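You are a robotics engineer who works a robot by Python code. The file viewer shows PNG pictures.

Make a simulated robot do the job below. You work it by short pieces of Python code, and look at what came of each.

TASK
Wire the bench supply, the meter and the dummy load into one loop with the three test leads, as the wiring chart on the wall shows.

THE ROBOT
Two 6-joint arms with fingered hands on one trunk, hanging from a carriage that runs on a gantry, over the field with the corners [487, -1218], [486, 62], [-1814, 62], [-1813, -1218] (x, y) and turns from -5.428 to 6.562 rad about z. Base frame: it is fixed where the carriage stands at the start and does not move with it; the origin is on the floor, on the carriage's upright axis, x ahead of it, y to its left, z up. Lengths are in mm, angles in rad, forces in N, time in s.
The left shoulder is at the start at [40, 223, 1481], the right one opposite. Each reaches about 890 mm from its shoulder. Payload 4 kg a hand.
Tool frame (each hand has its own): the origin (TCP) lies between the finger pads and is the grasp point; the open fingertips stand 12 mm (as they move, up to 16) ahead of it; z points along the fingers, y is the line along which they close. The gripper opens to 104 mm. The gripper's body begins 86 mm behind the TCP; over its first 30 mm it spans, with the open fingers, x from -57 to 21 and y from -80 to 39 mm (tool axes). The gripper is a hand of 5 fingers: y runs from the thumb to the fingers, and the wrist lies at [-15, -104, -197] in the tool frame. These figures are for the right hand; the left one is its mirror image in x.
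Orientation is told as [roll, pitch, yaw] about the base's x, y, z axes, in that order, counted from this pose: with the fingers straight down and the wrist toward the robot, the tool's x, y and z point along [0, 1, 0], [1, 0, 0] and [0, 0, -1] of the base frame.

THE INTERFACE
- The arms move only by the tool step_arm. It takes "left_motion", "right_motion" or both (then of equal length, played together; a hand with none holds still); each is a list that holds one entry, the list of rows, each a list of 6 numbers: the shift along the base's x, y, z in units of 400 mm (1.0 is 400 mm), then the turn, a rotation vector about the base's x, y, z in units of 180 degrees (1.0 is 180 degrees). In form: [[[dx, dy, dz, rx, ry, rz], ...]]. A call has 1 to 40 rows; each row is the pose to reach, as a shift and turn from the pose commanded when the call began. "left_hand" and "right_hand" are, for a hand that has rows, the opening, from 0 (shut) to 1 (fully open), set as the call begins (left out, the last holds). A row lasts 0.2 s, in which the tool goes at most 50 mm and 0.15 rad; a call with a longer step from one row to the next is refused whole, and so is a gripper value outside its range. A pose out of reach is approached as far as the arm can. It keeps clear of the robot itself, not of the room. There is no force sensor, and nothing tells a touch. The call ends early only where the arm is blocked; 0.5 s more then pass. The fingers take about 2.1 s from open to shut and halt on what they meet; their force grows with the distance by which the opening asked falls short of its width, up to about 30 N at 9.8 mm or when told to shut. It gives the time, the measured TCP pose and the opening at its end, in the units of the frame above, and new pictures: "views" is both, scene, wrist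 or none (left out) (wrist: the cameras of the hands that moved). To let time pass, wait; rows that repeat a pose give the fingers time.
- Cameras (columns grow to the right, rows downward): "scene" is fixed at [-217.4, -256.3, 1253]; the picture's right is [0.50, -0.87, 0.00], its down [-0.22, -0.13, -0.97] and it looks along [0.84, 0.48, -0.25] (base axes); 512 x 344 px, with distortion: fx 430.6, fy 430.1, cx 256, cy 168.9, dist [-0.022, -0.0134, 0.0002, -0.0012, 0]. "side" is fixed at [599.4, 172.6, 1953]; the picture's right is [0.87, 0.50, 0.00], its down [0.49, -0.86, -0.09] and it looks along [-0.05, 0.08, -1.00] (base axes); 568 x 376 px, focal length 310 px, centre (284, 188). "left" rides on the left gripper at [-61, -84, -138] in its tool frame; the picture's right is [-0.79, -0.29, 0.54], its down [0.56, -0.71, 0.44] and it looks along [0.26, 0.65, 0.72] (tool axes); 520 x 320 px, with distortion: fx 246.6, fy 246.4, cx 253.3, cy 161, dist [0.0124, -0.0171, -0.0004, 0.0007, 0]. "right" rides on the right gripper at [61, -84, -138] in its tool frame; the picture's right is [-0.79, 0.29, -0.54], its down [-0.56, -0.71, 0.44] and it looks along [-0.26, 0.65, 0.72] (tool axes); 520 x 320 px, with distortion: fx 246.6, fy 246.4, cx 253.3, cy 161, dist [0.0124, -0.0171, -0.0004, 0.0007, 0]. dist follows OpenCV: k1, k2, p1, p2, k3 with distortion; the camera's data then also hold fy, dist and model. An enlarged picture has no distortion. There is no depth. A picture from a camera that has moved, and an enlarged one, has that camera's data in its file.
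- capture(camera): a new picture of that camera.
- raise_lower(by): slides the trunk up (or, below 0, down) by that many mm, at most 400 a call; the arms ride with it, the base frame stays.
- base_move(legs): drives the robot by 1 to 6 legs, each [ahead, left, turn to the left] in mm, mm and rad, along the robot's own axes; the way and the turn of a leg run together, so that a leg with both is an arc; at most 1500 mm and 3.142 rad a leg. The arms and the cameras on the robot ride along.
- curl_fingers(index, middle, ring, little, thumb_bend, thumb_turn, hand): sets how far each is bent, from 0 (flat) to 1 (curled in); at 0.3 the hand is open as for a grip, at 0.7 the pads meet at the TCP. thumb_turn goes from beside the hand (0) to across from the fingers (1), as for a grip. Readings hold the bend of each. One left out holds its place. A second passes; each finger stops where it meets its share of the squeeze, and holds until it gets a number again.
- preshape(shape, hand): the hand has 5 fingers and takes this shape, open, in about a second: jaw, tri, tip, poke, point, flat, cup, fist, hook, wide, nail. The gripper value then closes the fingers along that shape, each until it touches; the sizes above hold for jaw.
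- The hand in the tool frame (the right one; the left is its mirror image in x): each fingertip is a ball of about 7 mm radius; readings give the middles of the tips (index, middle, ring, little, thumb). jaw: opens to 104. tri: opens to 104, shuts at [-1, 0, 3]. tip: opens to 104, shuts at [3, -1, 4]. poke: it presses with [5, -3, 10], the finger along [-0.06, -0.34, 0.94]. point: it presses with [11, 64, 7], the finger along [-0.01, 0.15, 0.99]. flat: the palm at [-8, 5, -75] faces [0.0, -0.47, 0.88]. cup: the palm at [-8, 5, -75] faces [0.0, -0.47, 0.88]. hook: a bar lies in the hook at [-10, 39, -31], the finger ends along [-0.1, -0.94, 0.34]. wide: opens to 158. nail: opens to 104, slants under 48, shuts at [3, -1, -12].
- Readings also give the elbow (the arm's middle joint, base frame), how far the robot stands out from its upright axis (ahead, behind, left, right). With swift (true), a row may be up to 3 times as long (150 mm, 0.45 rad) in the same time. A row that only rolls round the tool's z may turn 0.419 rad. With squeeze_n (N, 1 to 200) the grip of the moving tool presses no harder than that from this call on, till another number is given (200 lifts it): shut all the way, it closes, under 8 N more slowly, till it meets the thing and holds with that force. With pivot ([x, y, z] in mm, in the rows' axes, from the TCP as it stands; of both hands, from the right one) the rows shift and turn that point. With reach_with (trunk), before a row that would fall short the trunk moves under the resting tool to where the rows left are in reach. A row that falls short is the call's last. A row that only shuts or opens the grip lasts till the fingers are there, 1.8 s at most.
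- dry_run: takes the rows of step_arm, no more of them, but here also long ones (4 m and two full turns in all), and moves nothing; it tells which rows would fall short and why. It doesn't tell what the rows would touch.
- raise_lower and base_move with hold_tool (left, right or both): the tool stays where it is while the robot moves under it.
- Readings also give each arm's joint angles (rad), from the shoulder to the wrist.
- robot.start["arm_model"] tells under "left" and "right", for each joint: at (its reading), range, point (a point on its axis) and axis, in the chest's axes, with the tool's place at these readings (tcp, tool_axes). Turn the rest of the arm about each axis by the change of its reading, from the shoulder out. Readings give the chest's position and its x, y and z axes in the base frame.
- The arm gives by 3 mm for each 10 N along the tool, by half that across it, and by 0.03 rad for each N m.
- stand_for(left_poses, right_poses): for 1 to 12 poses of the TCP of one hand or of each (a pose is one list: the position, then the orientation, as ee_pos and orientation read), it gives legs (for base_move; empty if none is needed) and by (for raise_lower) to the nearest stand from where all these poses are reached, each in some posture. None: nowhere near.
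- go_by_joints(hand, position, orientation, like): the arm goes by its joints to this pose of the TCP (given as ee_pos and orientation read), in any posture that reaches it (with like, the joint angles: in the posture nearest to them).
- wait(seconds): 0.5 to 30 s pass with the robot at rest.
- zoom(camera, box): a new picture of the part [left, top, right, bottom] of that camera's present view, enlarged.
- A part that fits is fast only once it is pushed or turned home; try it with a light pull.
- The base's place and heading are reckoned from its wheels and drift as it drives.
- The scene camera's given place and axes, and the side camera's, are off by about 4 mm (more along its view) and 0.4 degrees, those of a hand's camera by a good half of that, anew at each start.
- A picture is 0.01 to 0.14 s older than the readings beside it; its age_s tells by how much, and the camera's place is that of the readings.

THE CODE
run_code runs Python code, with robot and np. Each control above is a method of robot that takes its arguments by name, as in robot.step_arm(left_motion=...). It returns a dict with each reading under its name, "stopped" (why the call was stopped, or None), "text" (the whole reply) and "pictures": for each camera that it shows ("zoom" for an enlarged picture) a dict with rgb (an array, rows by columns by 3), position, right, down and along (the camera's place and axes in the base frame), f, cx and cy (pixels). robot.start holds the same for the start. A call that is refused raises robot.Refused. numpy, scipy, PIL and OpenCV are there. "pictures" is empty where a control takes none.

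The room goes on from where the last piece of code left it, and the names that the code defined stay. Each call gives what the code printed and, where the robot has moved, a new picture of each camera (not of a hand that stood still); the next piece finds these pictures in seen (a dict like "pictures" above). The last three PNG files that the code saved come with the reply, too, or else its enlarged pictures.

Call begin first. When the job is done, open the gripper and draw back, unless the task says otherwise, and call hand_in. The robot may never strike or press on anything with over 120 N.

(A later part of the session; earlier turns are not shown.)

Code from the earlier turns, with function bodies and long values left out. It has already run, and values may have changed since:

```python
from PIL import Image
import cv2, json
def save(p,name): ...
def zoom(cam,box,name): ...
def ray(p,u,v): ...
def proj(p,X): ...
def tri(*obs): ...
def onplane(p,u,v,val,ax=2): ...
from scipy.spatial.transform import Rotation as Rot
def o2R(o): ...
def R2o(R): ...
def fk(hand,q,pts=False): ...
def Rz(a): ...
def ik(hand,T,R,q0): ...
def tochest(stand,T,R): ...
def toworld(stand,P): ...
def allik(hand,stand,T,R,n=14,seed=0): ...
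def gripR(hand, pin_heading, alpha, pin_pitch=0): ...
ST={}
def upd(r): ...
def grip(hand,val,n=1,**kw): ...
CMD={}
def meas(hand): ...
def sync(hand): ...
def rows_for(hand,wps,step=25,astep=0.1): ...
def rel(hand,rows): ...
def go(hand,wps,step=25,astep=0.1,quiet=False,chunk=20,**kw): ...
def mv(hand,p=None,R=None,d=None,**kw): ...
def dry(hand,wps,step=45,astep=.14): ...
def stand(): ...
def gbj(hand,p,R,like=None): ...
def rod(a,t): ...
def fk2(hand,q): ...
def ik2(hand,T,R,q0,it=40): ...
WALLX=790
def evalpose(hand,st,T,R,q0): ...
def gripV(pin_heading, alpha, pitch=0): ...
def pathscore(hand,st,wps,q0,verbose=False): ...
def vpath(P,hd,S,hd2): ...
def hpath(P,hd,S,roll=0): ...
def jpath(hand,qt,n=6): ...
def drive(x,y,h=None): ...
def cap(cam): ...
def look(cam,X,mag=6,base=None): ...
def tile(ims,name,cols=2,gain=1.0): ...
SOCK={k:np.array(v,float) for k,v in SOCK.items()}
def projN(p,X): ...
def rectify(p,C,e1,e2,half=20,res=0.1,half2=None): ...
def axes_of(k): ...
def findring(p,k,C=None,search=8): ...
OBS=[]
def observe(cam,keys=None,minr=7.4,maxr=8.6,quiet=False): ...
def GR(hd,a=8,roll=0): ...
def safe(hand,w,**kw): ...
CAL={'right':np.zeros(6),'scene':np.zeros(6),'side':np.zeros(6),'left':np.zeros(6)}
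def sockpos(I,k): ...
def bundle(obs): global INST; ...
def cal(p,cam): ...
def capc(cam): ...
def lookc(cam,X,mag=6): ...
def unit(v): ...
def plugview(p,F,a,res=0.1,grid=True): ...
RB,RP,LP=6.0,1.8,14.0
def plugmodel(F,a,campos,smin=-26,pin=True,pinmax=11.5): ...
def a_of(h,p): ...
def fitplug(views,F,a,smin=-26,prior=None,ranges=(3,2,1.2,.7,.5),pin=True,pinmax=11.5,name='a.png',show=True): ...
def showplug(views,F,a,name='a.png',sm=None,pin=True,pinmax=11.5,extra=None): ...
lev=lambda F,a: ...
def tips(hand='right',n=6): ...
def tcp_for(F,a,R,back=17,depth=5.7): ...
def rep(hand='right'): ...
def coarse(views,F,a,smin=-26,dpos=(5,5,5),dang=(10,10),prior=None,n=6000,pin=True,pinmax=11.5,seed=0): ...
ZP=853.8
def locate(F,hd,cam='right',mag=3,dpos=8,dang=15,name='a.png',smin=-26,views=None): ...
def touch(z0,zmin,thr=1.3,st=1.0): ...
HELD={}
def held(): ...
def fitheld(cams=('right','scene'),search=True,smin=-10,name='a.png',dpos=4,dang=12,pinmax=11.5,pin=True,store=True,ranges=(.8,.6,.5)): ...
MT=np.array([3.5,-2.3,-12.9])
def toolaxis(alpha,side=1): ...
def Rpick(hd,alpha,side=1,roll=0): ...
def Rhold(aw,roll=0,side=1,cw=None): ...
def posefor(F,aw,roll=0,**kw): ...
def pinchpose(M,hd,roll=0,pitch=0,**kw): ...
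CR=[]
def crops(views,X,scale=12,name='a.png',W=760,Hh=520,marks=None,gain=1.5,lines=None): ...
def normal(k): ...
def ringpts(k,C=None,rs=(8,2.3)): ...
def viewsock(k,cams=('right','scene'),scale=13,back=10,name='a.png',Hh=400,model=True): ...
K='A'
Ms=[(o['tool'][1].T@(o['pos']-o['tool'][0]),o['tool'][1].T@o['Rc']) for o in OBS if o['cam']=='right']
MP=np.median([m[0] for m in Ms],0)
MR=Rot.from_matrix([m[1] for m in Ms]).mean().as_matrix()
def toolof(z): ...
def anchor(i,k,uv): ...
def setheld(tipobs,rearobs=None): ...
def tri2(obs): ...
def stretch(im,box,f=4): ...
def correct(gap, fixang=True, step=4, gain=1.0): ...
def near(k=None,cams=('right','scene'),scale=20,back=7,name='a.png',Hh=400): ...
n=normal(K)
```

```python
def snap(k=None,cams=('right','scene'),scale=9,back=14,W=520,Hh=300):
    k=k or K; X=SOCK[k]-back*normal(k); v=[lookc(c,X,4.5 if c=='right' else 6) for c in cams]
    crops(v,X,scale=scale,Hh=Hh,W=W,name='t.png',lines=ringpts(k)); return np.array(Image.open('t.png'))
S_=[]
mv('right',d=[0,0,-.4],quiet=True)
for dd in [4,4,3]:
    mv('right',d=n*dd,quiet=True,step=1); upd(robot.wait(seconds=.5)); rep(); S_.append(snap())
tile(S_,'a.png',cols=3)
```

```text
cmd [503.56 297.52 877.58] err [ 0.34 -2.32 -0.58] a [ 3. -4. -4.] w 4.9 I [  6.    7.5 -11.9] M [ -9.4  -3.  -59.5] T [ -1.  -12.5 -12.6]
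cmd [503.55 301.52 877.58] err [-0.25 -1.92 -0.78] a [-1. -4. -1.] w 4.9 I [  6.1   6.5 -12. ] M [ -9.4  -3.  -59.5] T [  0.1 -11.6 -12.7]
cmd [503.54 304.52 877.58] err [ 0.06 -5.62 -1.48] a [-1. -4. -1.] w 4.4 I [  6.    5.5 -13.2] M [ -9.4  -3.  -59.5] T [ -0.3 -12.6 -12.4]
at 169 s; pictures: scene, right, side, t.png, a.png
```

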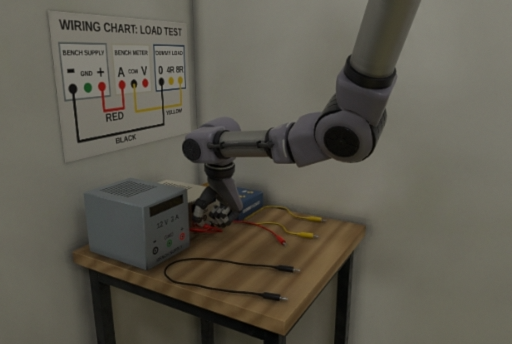

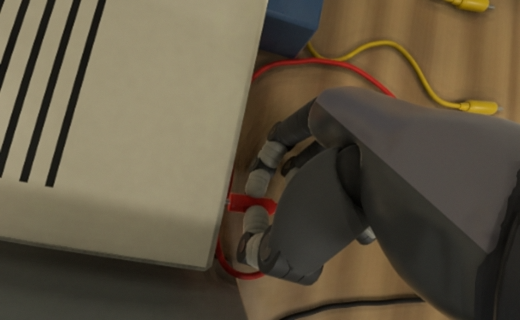

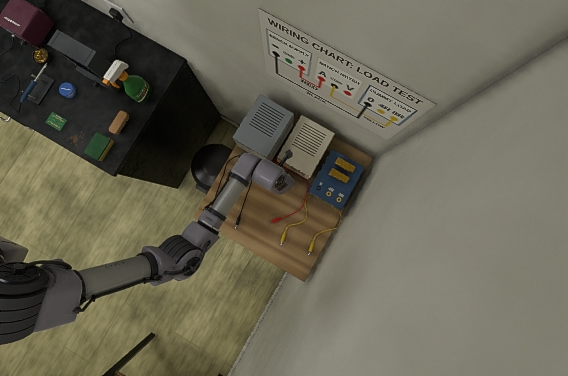

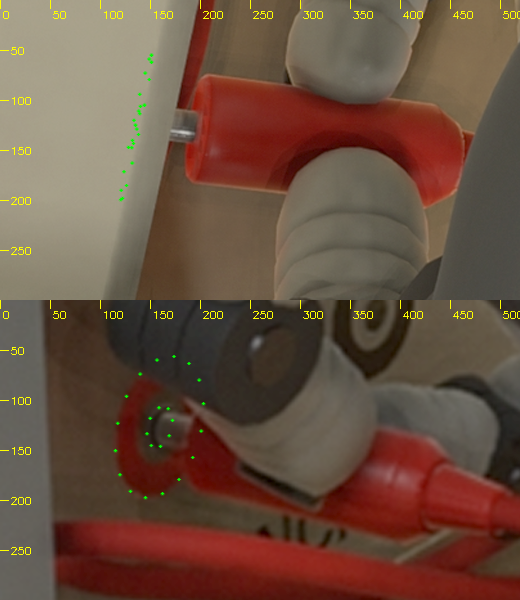

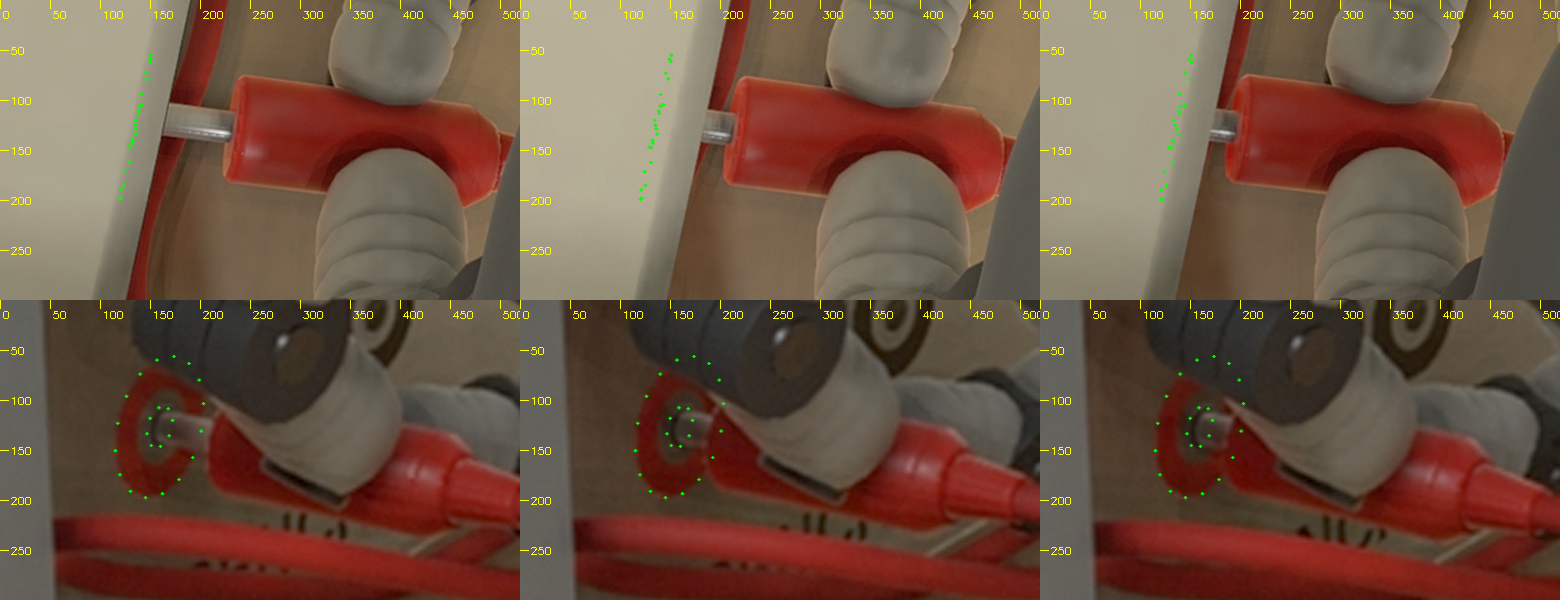

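```python
X=np.array([505,295,920.])
tile([lookc('scene',X,4),lookc('side',X,5),lookc('right',SOCK['A']+[0,-30,0],1.6),lookc('scene',SOCK['A']+[0,-15,0],6)],'a.png',gain=1.5)
upd(robot.wait(seconds=1)); rep(); print(ST['right_joint angles'],ST['right_bend'],ST['right_fingertips'])
observe('scene',['V','+'],quiet=False); OBS=[o for o in OBS if not(o['cam']=='scene' and o['t']>100)]
print(SOCK['V'],SOCK['+'])
```

```text
cmd [503.54 304.52 877.58] err [ 0.06 -5.52 -1.48] a [-1. -4. -1.] w 4.4 I [  6.    5.5 -13.2] M [ -9.4  -3.  -59.5] T [  0.  -13.1 -12.8]
[0.209, 0.436, 0.0, 1.203, 0.314, -1.319, 1.932] [0.75, 1.0, 1.0, 1.0, 0.5, 1.0] [[6.0, 5.5, -13.2], [-9.4, -3.0, -59.5], [-26.8, -4.5, -65.8], [-43.5, -7.6, -71.3], [0.0, -13.1, -12.8]]
scene [('+', [439.7, 299.6, 884.6])]
[583.9  322.61 885.23] [433.84 299.62 885.36]
at 170 s; pictures: scene, side, a.png
```

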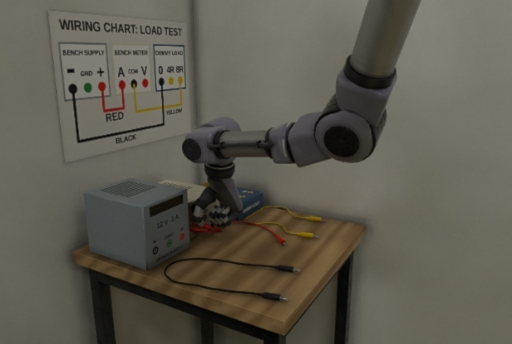

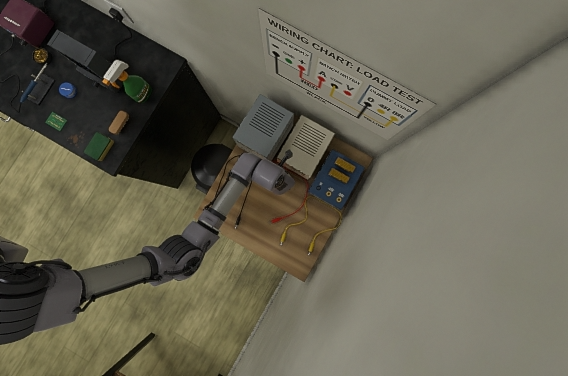

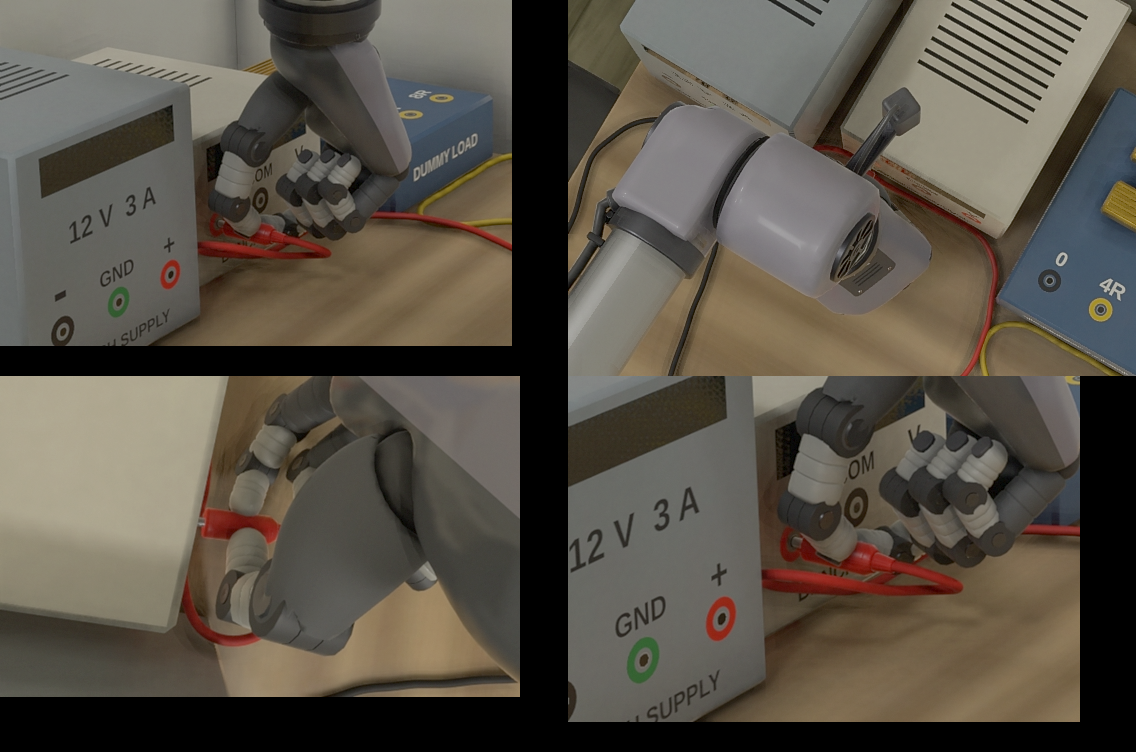

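```python
def axisview(k,gap,cams=('right','scene'),scale=14,name='a.png'):
    n=normal(k); F=SOCK[k]-gap*n; X=F-12*n; v=[lookc(c,X,4.5 if c=='right' else 6) for c in cams]; ims=[]
    for z in v:
        P,N=plugmodel(F,n,z['position'],-27,False)
        crops([z],X,scale=scale,Hh=380,name='t.png',lines=list(P)+ringpts(k),marks=[F,F-30*n,F-38*n]); ims.append(np.array(Image.open('t.png')))
    crops(v,X,scale=scale,Hh=380,name='t.png'); tile(ims,name,cols=1)
axisview('A',8.5)
```

```text
at 170 s; pictures: t.png, a.png
```

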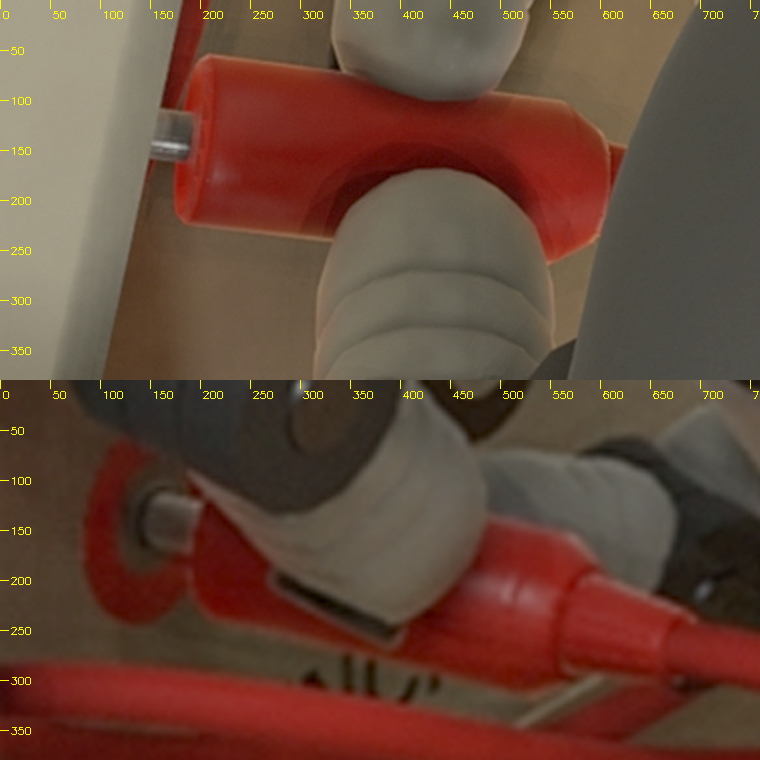

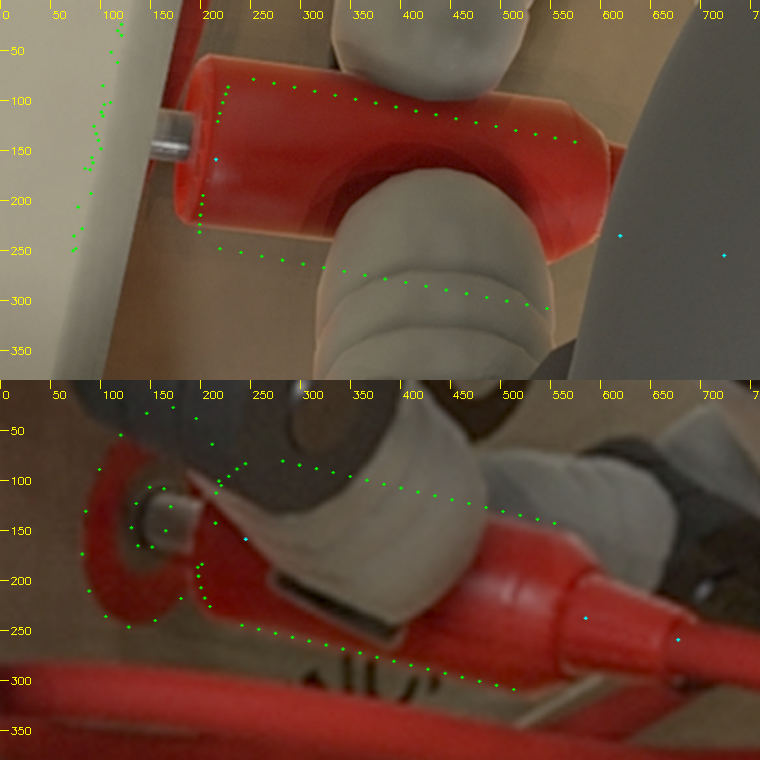

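```python
S_=[]
for dv in [[-1,0,0],[-1,0,0.5],[0,0,0.7]]:
    mv('right',d=dv,quiet=True); upd(robot.wait(seconds=1)); rep(); S_.append(snap())
tile(S_,'a.png',cols=3)
```

```text
cmd [502.54 304.52 877.58] err [ 0.66 -5.42 -1.68] a [-1. -4. -1.] w 4.4 I [  6.3   6.3 -11.9] M [ -9.4  -3.  -59.5] T [ -0.4 -12.9 -13.3]
cmd [501.54 304.52 878.08] err [ 0.96 -3.52 -0.88] a [-2. -4. -3.] w 4.2 I [  6.4   6.5 -12. ] M [ -9.4  -3.  -59.5] T [  0.5 -12.2 -12.9]
cmd [501.54 304.52 878.78] err [-0.34 -2.92 -2.18] a [-2. -4. -3.] w 4.3 I [  6.4   6.5 -12. ] M [ -9.4  -3.  -59.5] T [  0.5 -12.2 -12.9]
at 175 s; pictures: scene, side, t.png, a.png
```

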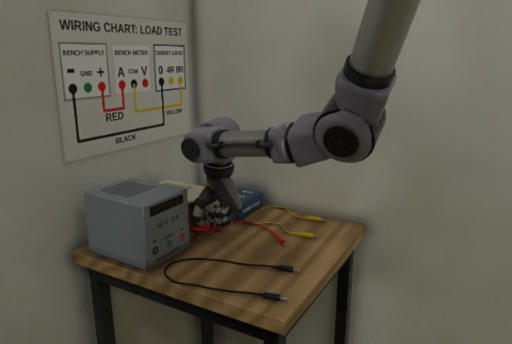

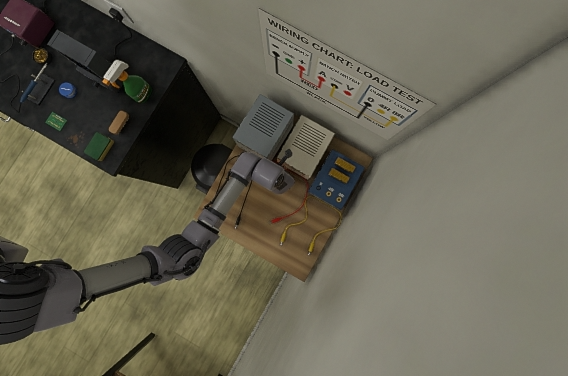

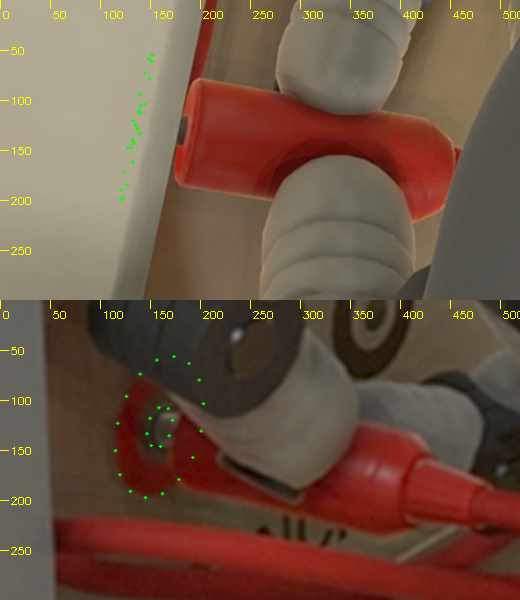

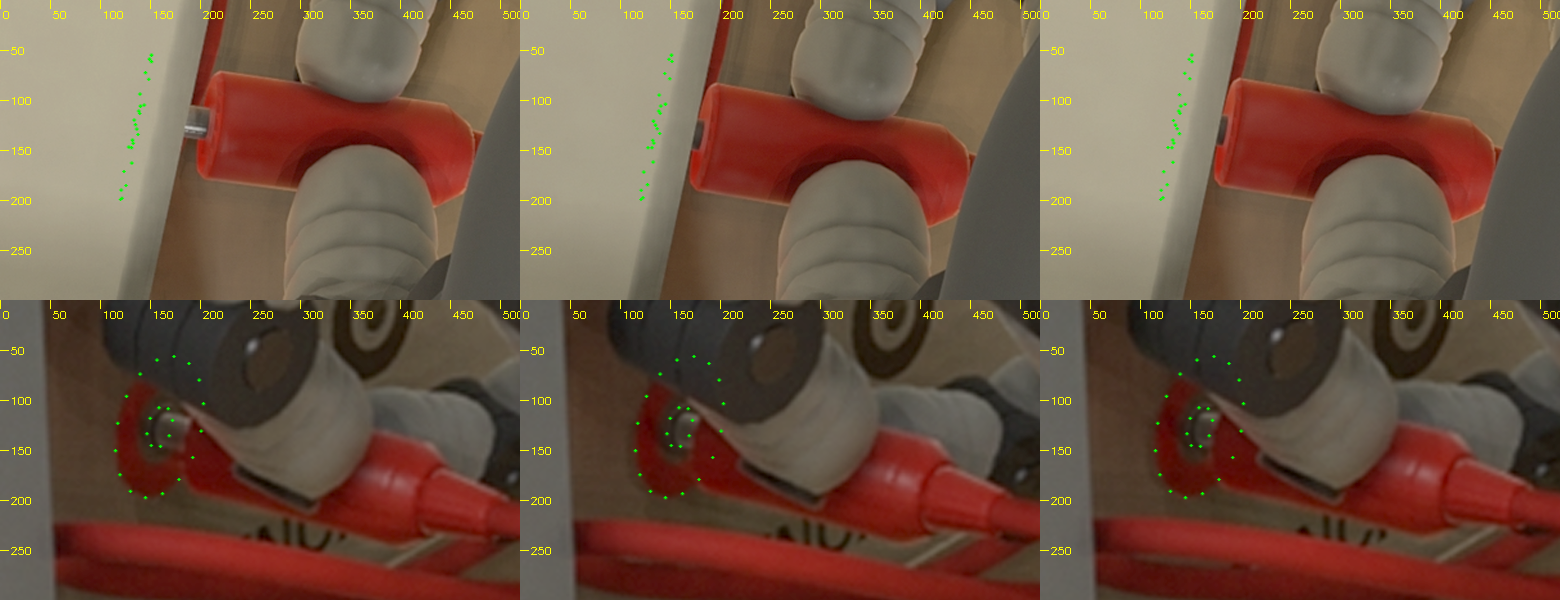

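```python
S_=[]
for dv in [[0,2,0],[0,2,0],[0,2,0]]:
    mv('right',d=dv,quiet=True,step=1); upd(robot.wait(seconds=1)); rep(); S_.append(snap())
    if CMD['right'][0][1]-meas('right')[0][1]>6.5: break
tile(S_,'a.png',cols=3)
```

```text
cmd [501.54 306.52 878.78] err [ 0.66 -5.62 -0.88] a [-3. -3. -5.] w 4.3 I [  6.4   6.5 -12. ] M [ -9.4  -3.  -59.5] T [  0.5 -12.2 -12.9]
cmd [501.54 308.52 878.78] err [ 0.76 -4.92 -2.28] a [-3. -3. -5.] w 4.3 I [  6.4   6.5 -12. ] M [ -9.4  -3.  -59.5] T [  0.5 -12.2 -12.9]
cmd [501.54 310.52 878.78] err [ 0.26 -5.62 -2.38] a [-2. -3. -6.] w 4.4 I [  6.4   6.5 -12. ] M [ -9.4  -3.  -59.5] T [  0.5 -12.2 -12.9]
at 180 s; pictures: scene, right, side, t.png, a.png
```

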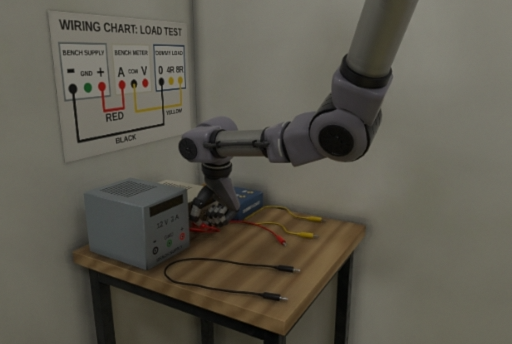

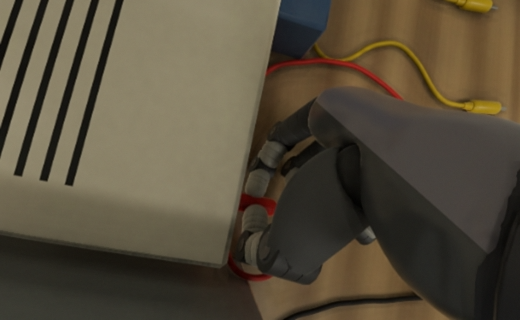

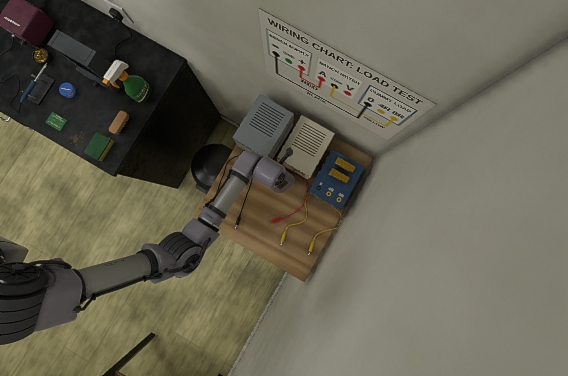

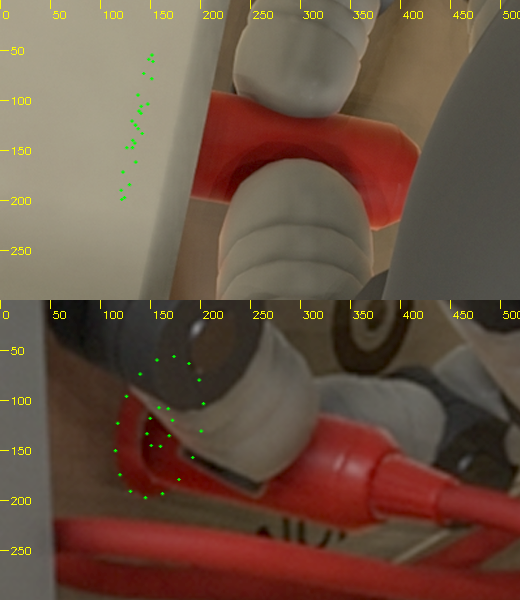

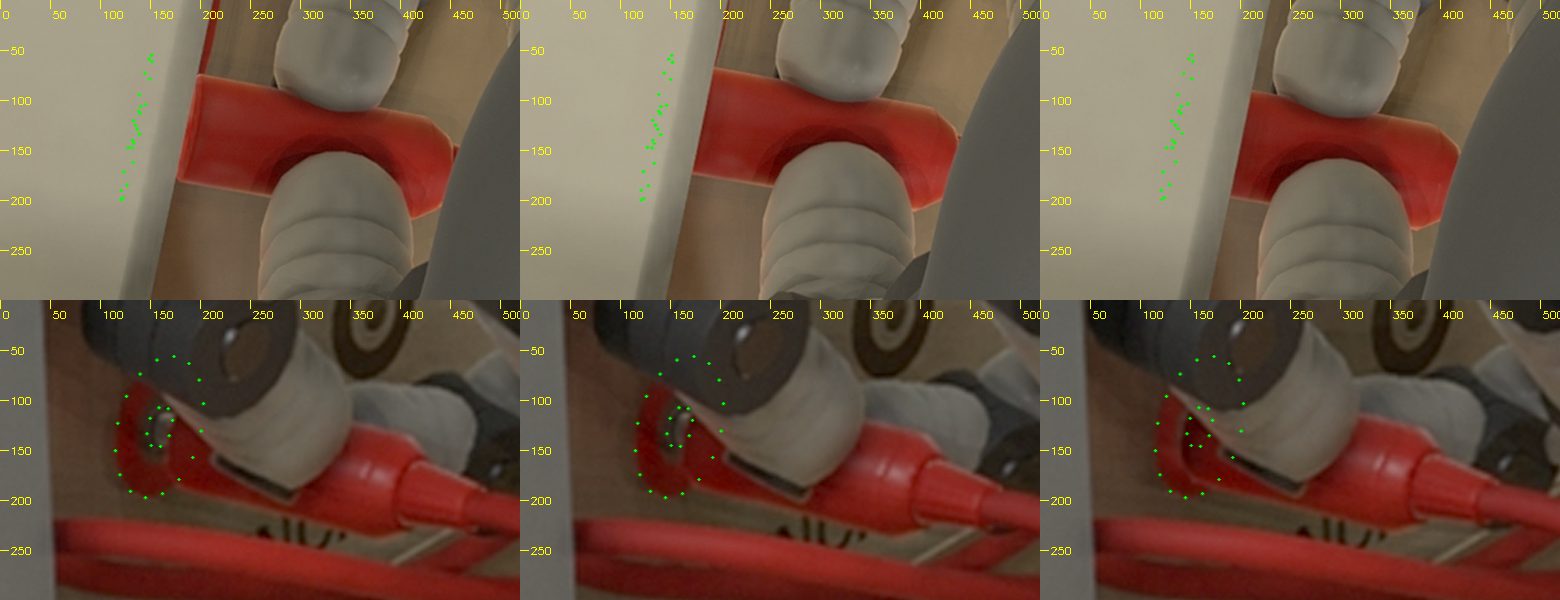

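```python
S_=[]
for dv in [[0,1.5,0],[0,1.5,0],[0,1.5,0]]:
    mv('right',d=dv,quiet=True,step=1); upd(robot.wait(seconds=1)); rep(); S_.append(snap())
    if CMD['right'][0][1]-meas('right')[0][1]>7.5: break
tile(S_,'a.png',cols=3)
axisview('A',0,name='b.png')
```

```text
cmd [501.54 312.02 878.78] err [ 0.76 -4.82 -1.98] a [-2. -3. -6.] w 4.4 I [  6.4   6.5 -12. ] M [ -9.4  -3.  -59.5] T [  0.5 -12.2 -12.9]
cmd [501.54 313.52 878.78] err [ 0.66 -6.12 -1.88] a [-1. -3. -6.] w 4.4 I [  6.4   6.5 -12. ] M [ -9.4  -3.  -59.5] T [  0.5 -12.2 -12.9]
cmd [501.54 315.02 878.78] err [-1.14 -7.32 -2.48] a [-3. -3. -5.] w 4.6 I [  6.4   6.5 -12. ] M [ -9.4  -3.  -59.5] T [  0.5 -12.2 -12.9]
at 184 s; pictures: scene, side, a.png, t.png, b.png
```

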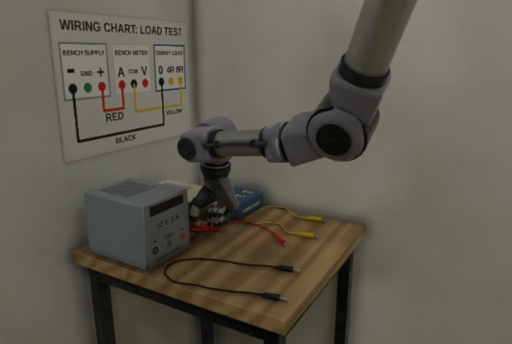

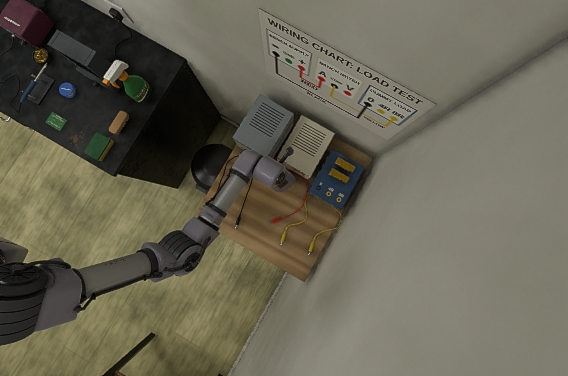

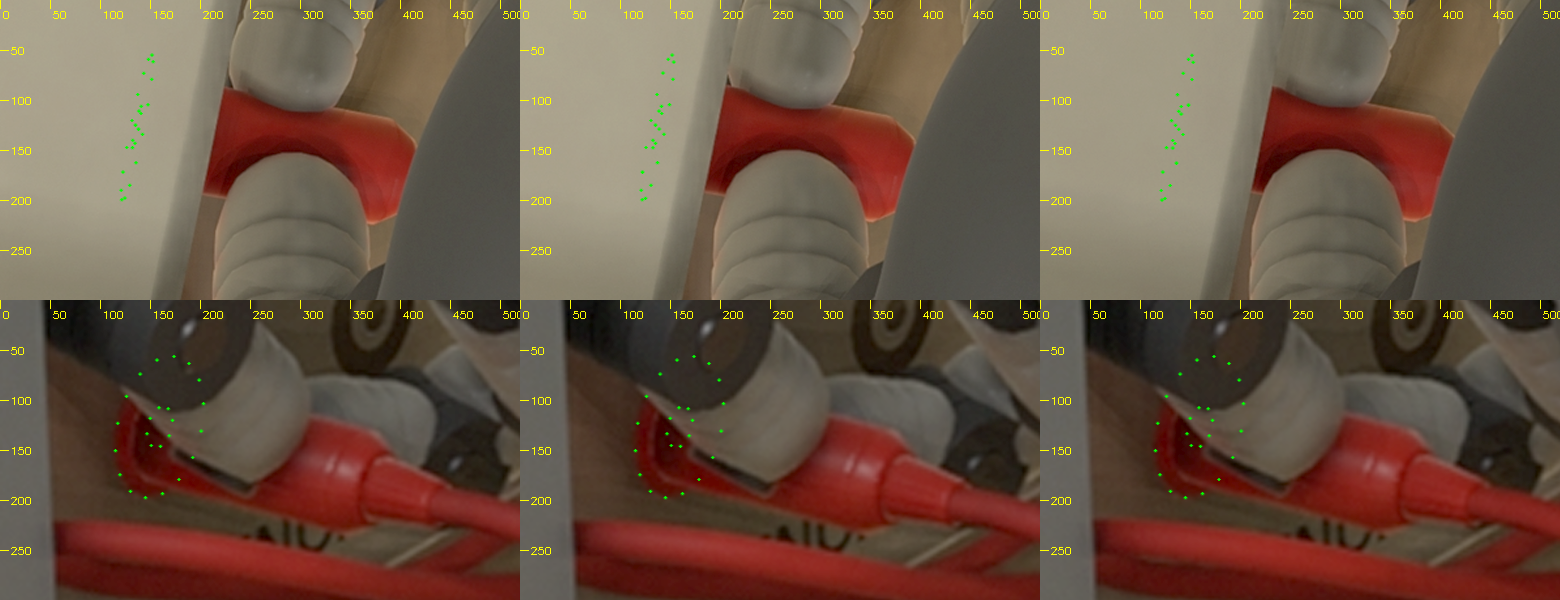

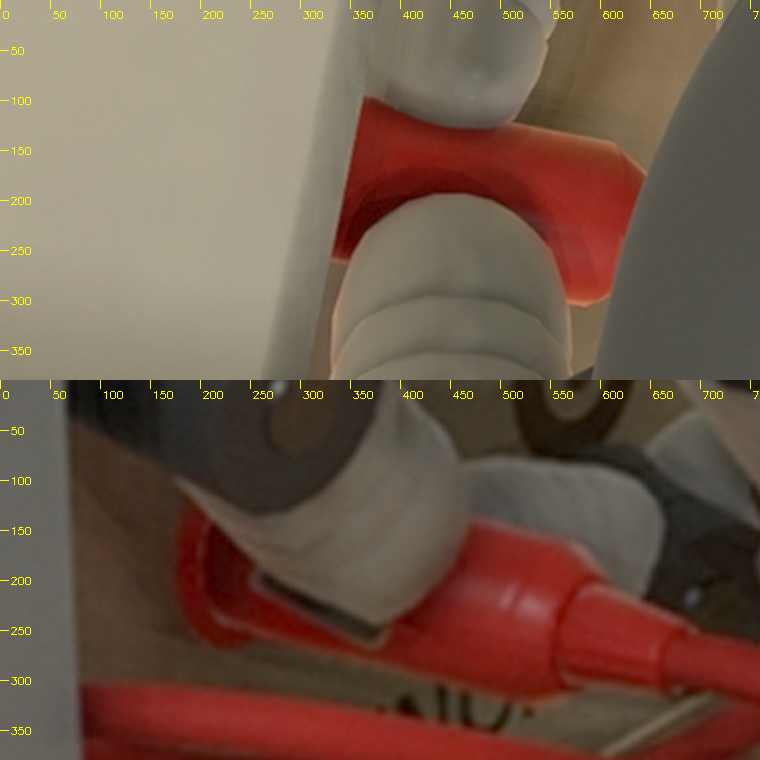

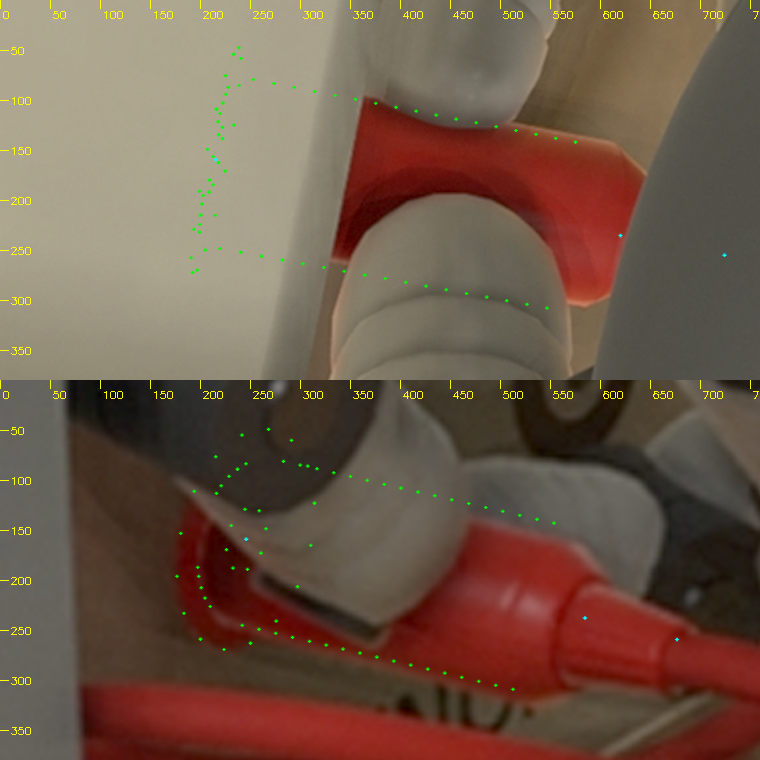

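```python
S_=[]
mv('right',d=[0,-6.5,-1],quiet=True,step=2); upd(robot.wait(seconds=.5)); rep(); S_.append(snap())
mv('right',d=[0,-2,0],quiet=True,step=1); upd(robot.wait(seconds=.5)); rep(); S_.append(snap())
mv('right',d=[0,3,0],quiet=True,step=1); upd(robot.wait(seconds=.5)); rep()
grip('right',0.23); upd(robot.wait(seconds=.5)); rep(); S_.append(snap())
tile(S_,'a.png',cols=3)
```

```text
cmd [501.54 308.52 877.78] err [-1.34 -1.42 -1.38] a [ 4. -3. -2.] w 4.1 I [  6.4   6.5 -12. ] M [ -9.4  -3.  -59.5] T [  1.6 -12.5 -14.3]
cmd [501.54 306.52 877.78] err [-0.54  0.08  0.12] a [ 2. -3. -2.] w 4.0 I [  6.4   6.5 -12. ] M [ -9.9  -2.2 -57.6] T [  1.3 -13.3 -13.1]
cmd [501.54 309.52 877.78] err [ 0.56 -2.62 -0.38] a [ 2. -3. -2.] w 4.7 I [  6.4   6.5 -12. ] M [ -9.6  -2.6 -58.7] T [ -0.3 -12.9 -13.3]
cmd [501.54 309.52 877.78] err [-0.84  1.68 -0.08] a [ 2. -3. -2.] w 24.6 I [  7.6  18.  -12.4] M [-10.5  -4.3 -47.6] T [  0.7 -19.6 -14. ]
at 191 s; pictures: scene, right, side, t.png, a.png
```

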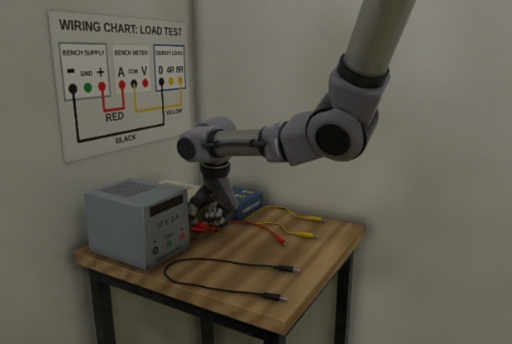

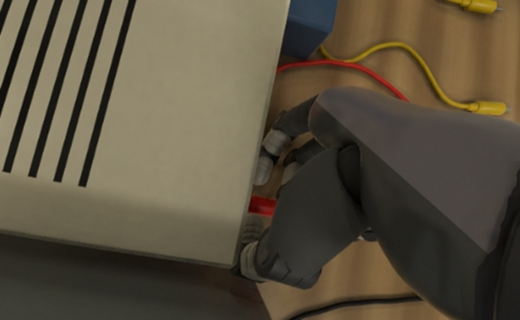

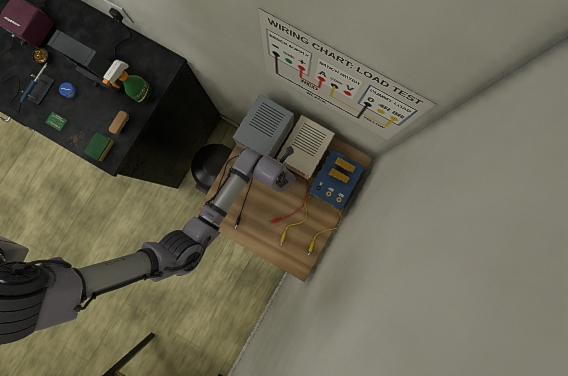

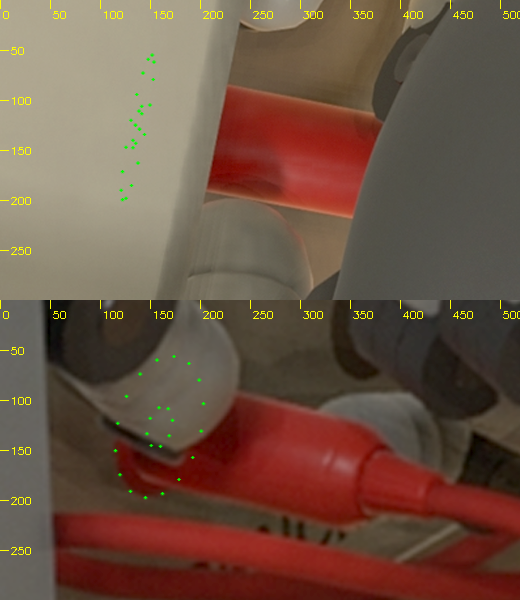

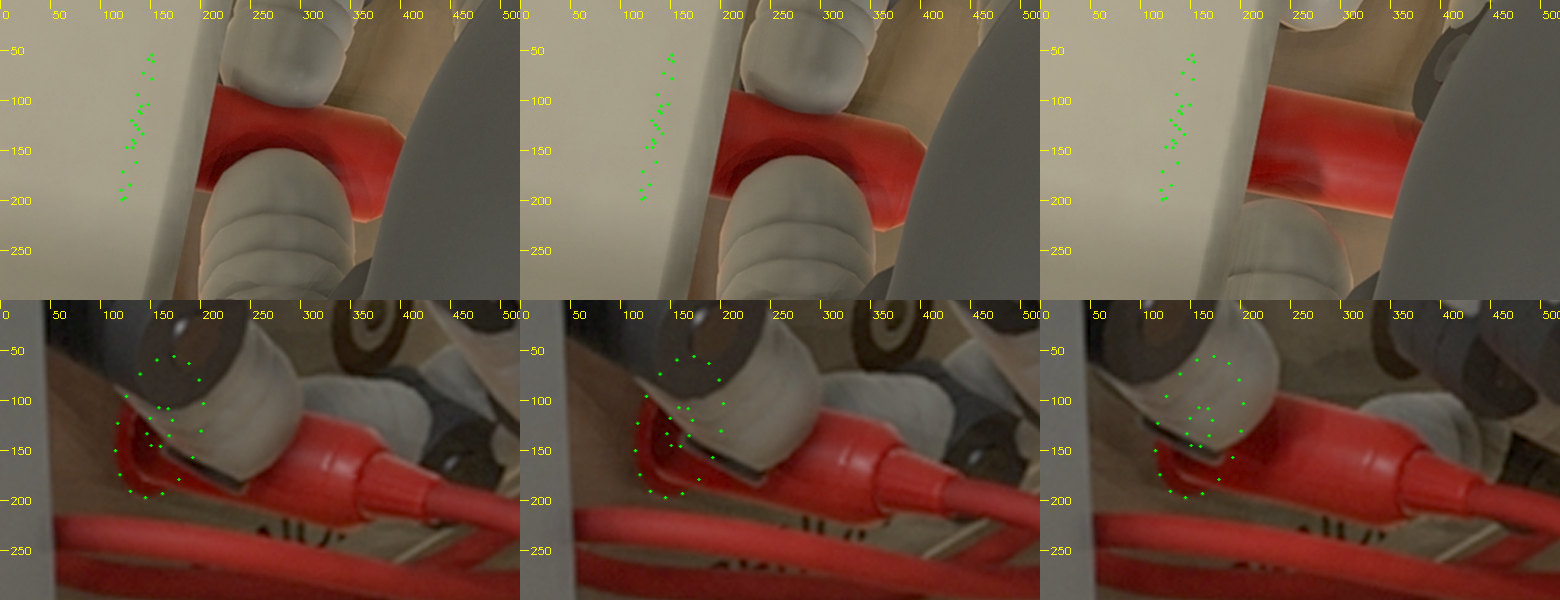

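```python
p0=CMD['right'][0]
go('right',[(p0+[3,-6,5],None),(p0+[16,-14,30],None),(p0+[25,-50,75],None)],step=10,quiet=True)
safe('right',[([560,190,960],Rpick(170,15))],step=25)
def overview(name='a.png'):
    tile([lookc('scene',[540,200,870],2.3),lookc('side',[560,200,870],2.6)],name,gain=1.4)
overview()
axisview('A',0,name='b.png',scale=11)
```

```text
right at [558.7 190.5 958.6] err [-1.3  0.5 -1.4] aerr [3. 1. 2.] q [-0.637, 1.04, 0.0, 1.784, 0.382, -0.52, 1.272] w 24.5
at 197 s; pictures: scene, right, side, a.png, t.png, b.png
```

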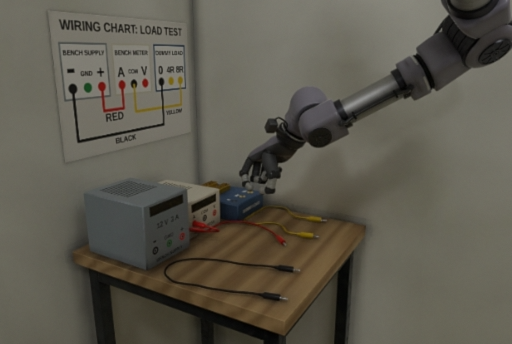

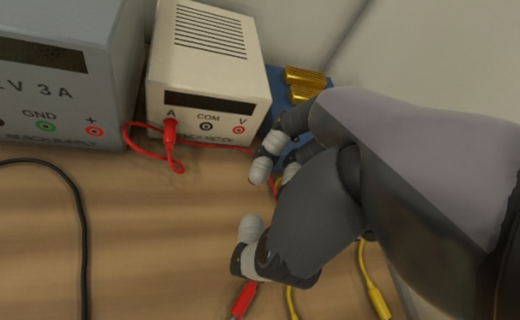

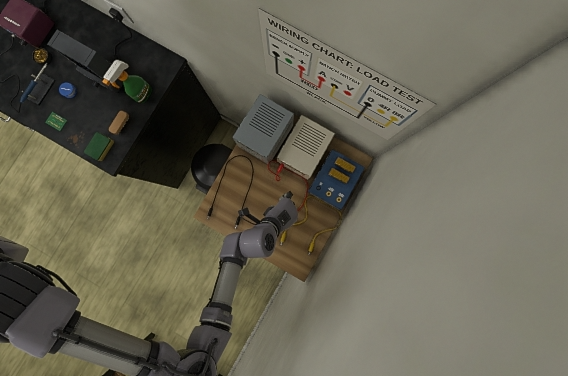

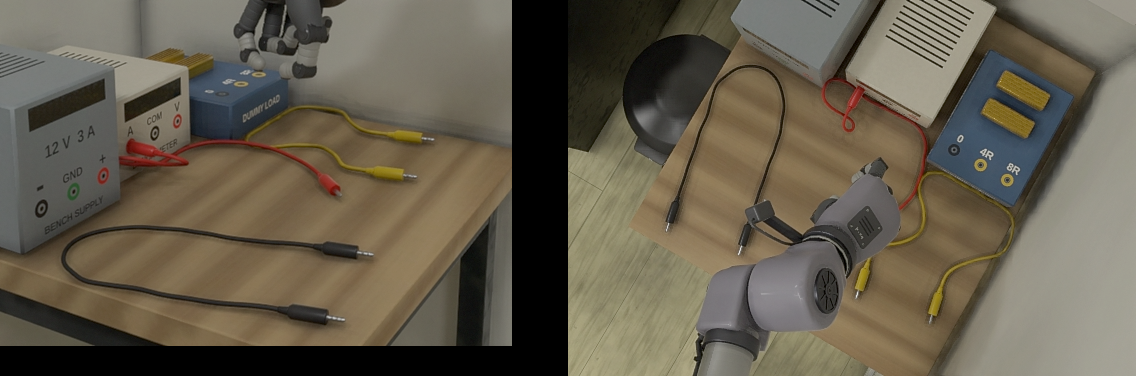

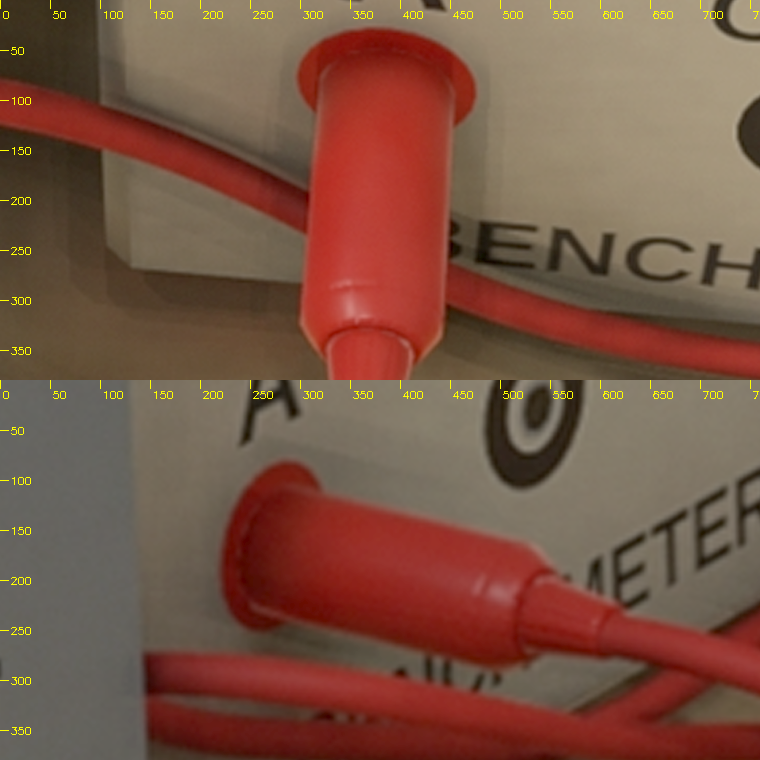

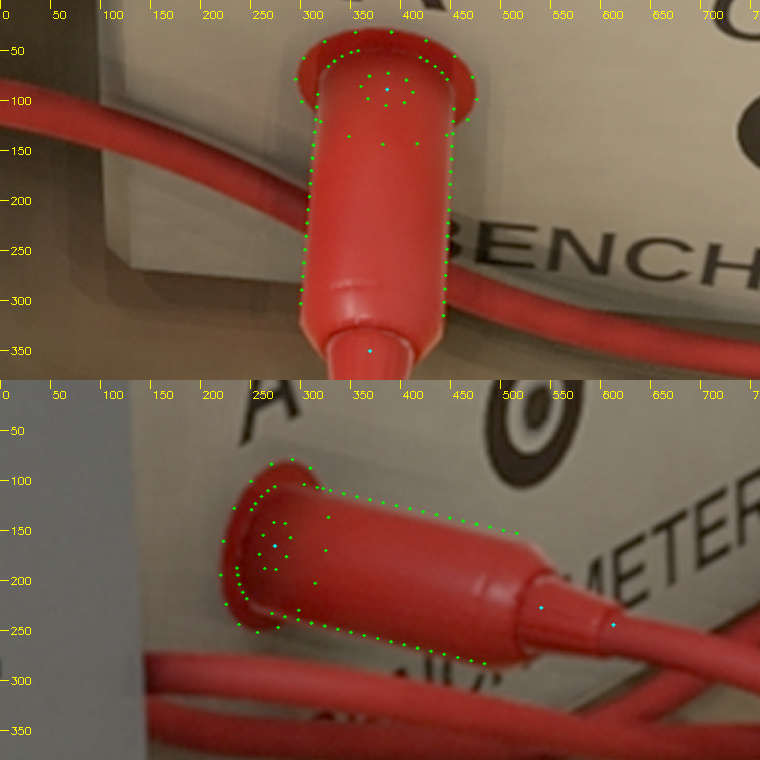

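```python
def clear(hand,wps):
    q=np.array(ST[hand+'_joint angles']); st=stand(); worst=(999,None); mm=9
    for p,R in rows_for(hand,wps,60,.2):
        q,e,mar,wall,W=evalpose(hand,st,p,R,q); mm=min(mm,mar)
        cam=p+R@np.array([61,-84,-138.]); wall=min(wall,WALLX-cam[0]-28)
        if e>1e-3: print('ik fail at',p); break
        if wall<worst[0]: worst=(wall,p)
    print('wall',round(worst[0]),'margin',round(mm,2),'q',q,'wrist',W[4].round(),'hous',W[3].round(),'elbow',W[1].round(),'cam',cam.round())
F,a,hd=locate([570,131,ZP],-131,cam='scene',mag=6,name='a.png')
def pickpose(F,a,hd,alpha=22,side=1,back=17):
    R=Rpick(hd,alpha,side); return F-back*a+[0,0,3.4]-R@MT,R
P,Rg=pickpose(F,a,hd)
w=[([580,165,925],Rpick(200,22)),(P+[0,0,45],Rg)]
clear('right',w+[(P,Rg)]); print(dry('right',w+[(P,Rg)]))
```

```text
F [573.7  131.71 853.8 ] head -130.5 pitch 0.0 tip [564.6  121.07 853.8 ] inl 0.9
wall 37 margin 0.24 q [ 0.14  0.79  0.    0.74  1.59 -1.23 -1.22] wrist [ 703.  118. 1030.] hous [ 663.  163. 1074.] elbow [ 520.  -73. 1215.] cam [ 617.   82. 1001.]
every row is in reach
at 197 s; pictures: scene, side, a.png
```

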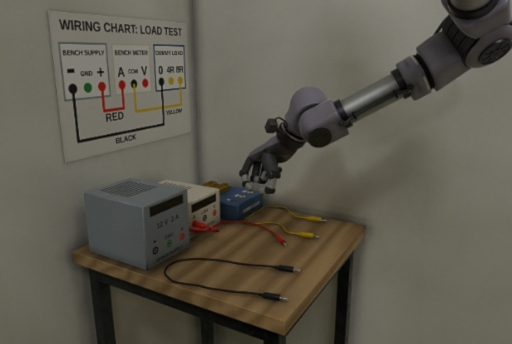

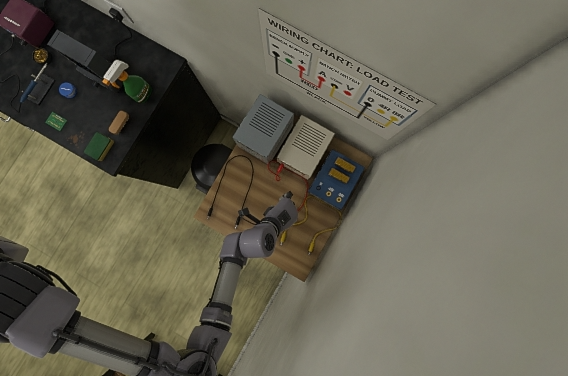

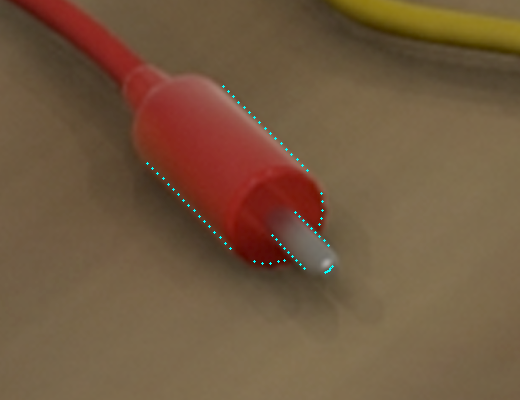

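```python
za=lookc('side',[790,-450,0],5); zb=lookc('scene',[790,525,1050],5); zc=lookc('side',[790,525,1300],3); zd=lookc('side',[790,0,600],4)
tile([za,zb,zc,zd],'a.png',gain=1.6)
```

```text
at 197 s; pictures: a.png
```

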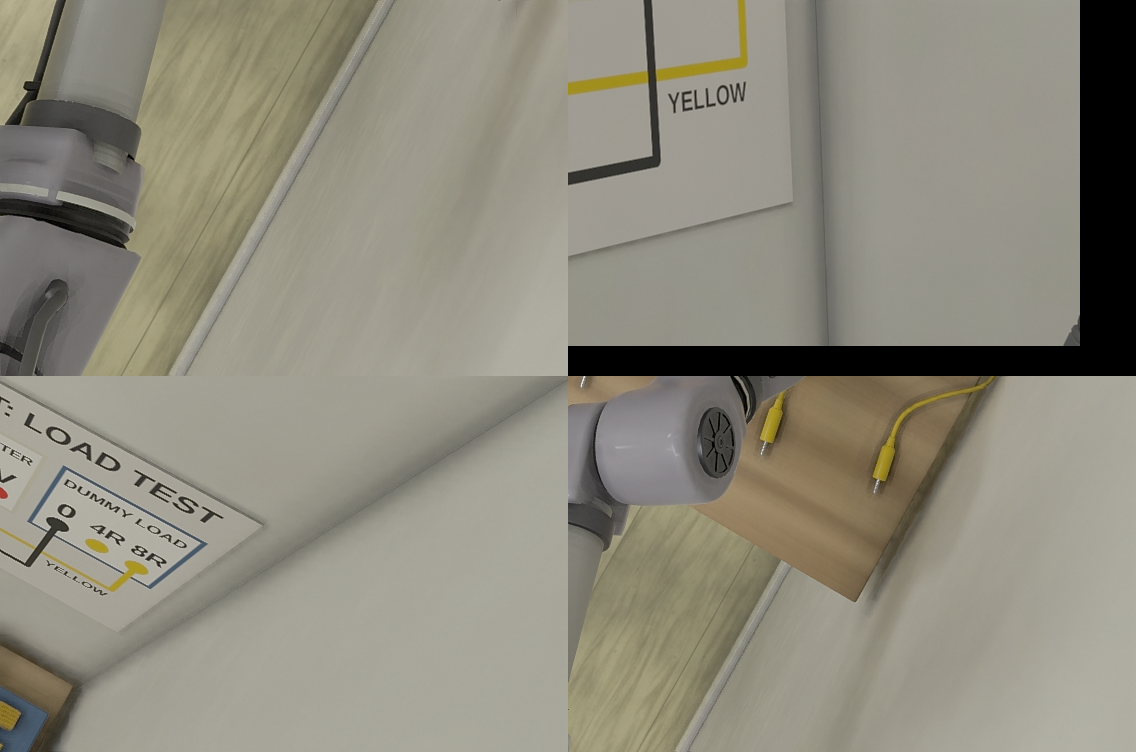

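```python
print('skirting foot',onplane(za,170,372,0),onplane(za,377,2,0),'top@80',onplane(za,184,372,80),onplane(za,393,2,80))
o1,d1=ray(zb,822-568,170); 
for uv in [(285,560-376),(540,395-376),(130,658-376)]:
    o2,d2=ray(zc,*uv); t=np.linalg.solve(np.array([d1[:2],-d2[:2]]).T,(o2-o1)[:2]); print('corner',(o1+t[0]*d1)[:2])
print('table corner',onplane(zd,856-568,601-376,847.8),onplane(zc,77,686-376,847.8))
```

```text
skirting foot [ 779.3 -704.5    0. ] [ 777.  -201.1    0. ] top@80 [ 786.  -660.5   80. ] [ 786.1 -176.4   80. ]
corner [787.33 524.36]
corner [783.22 521.16]
corner [789.15 525.77]
table corner [773.5   5.5 847.8] [775.7 511.5 847.8]
at 197 s; pictures: none, as the robot has not moved
```

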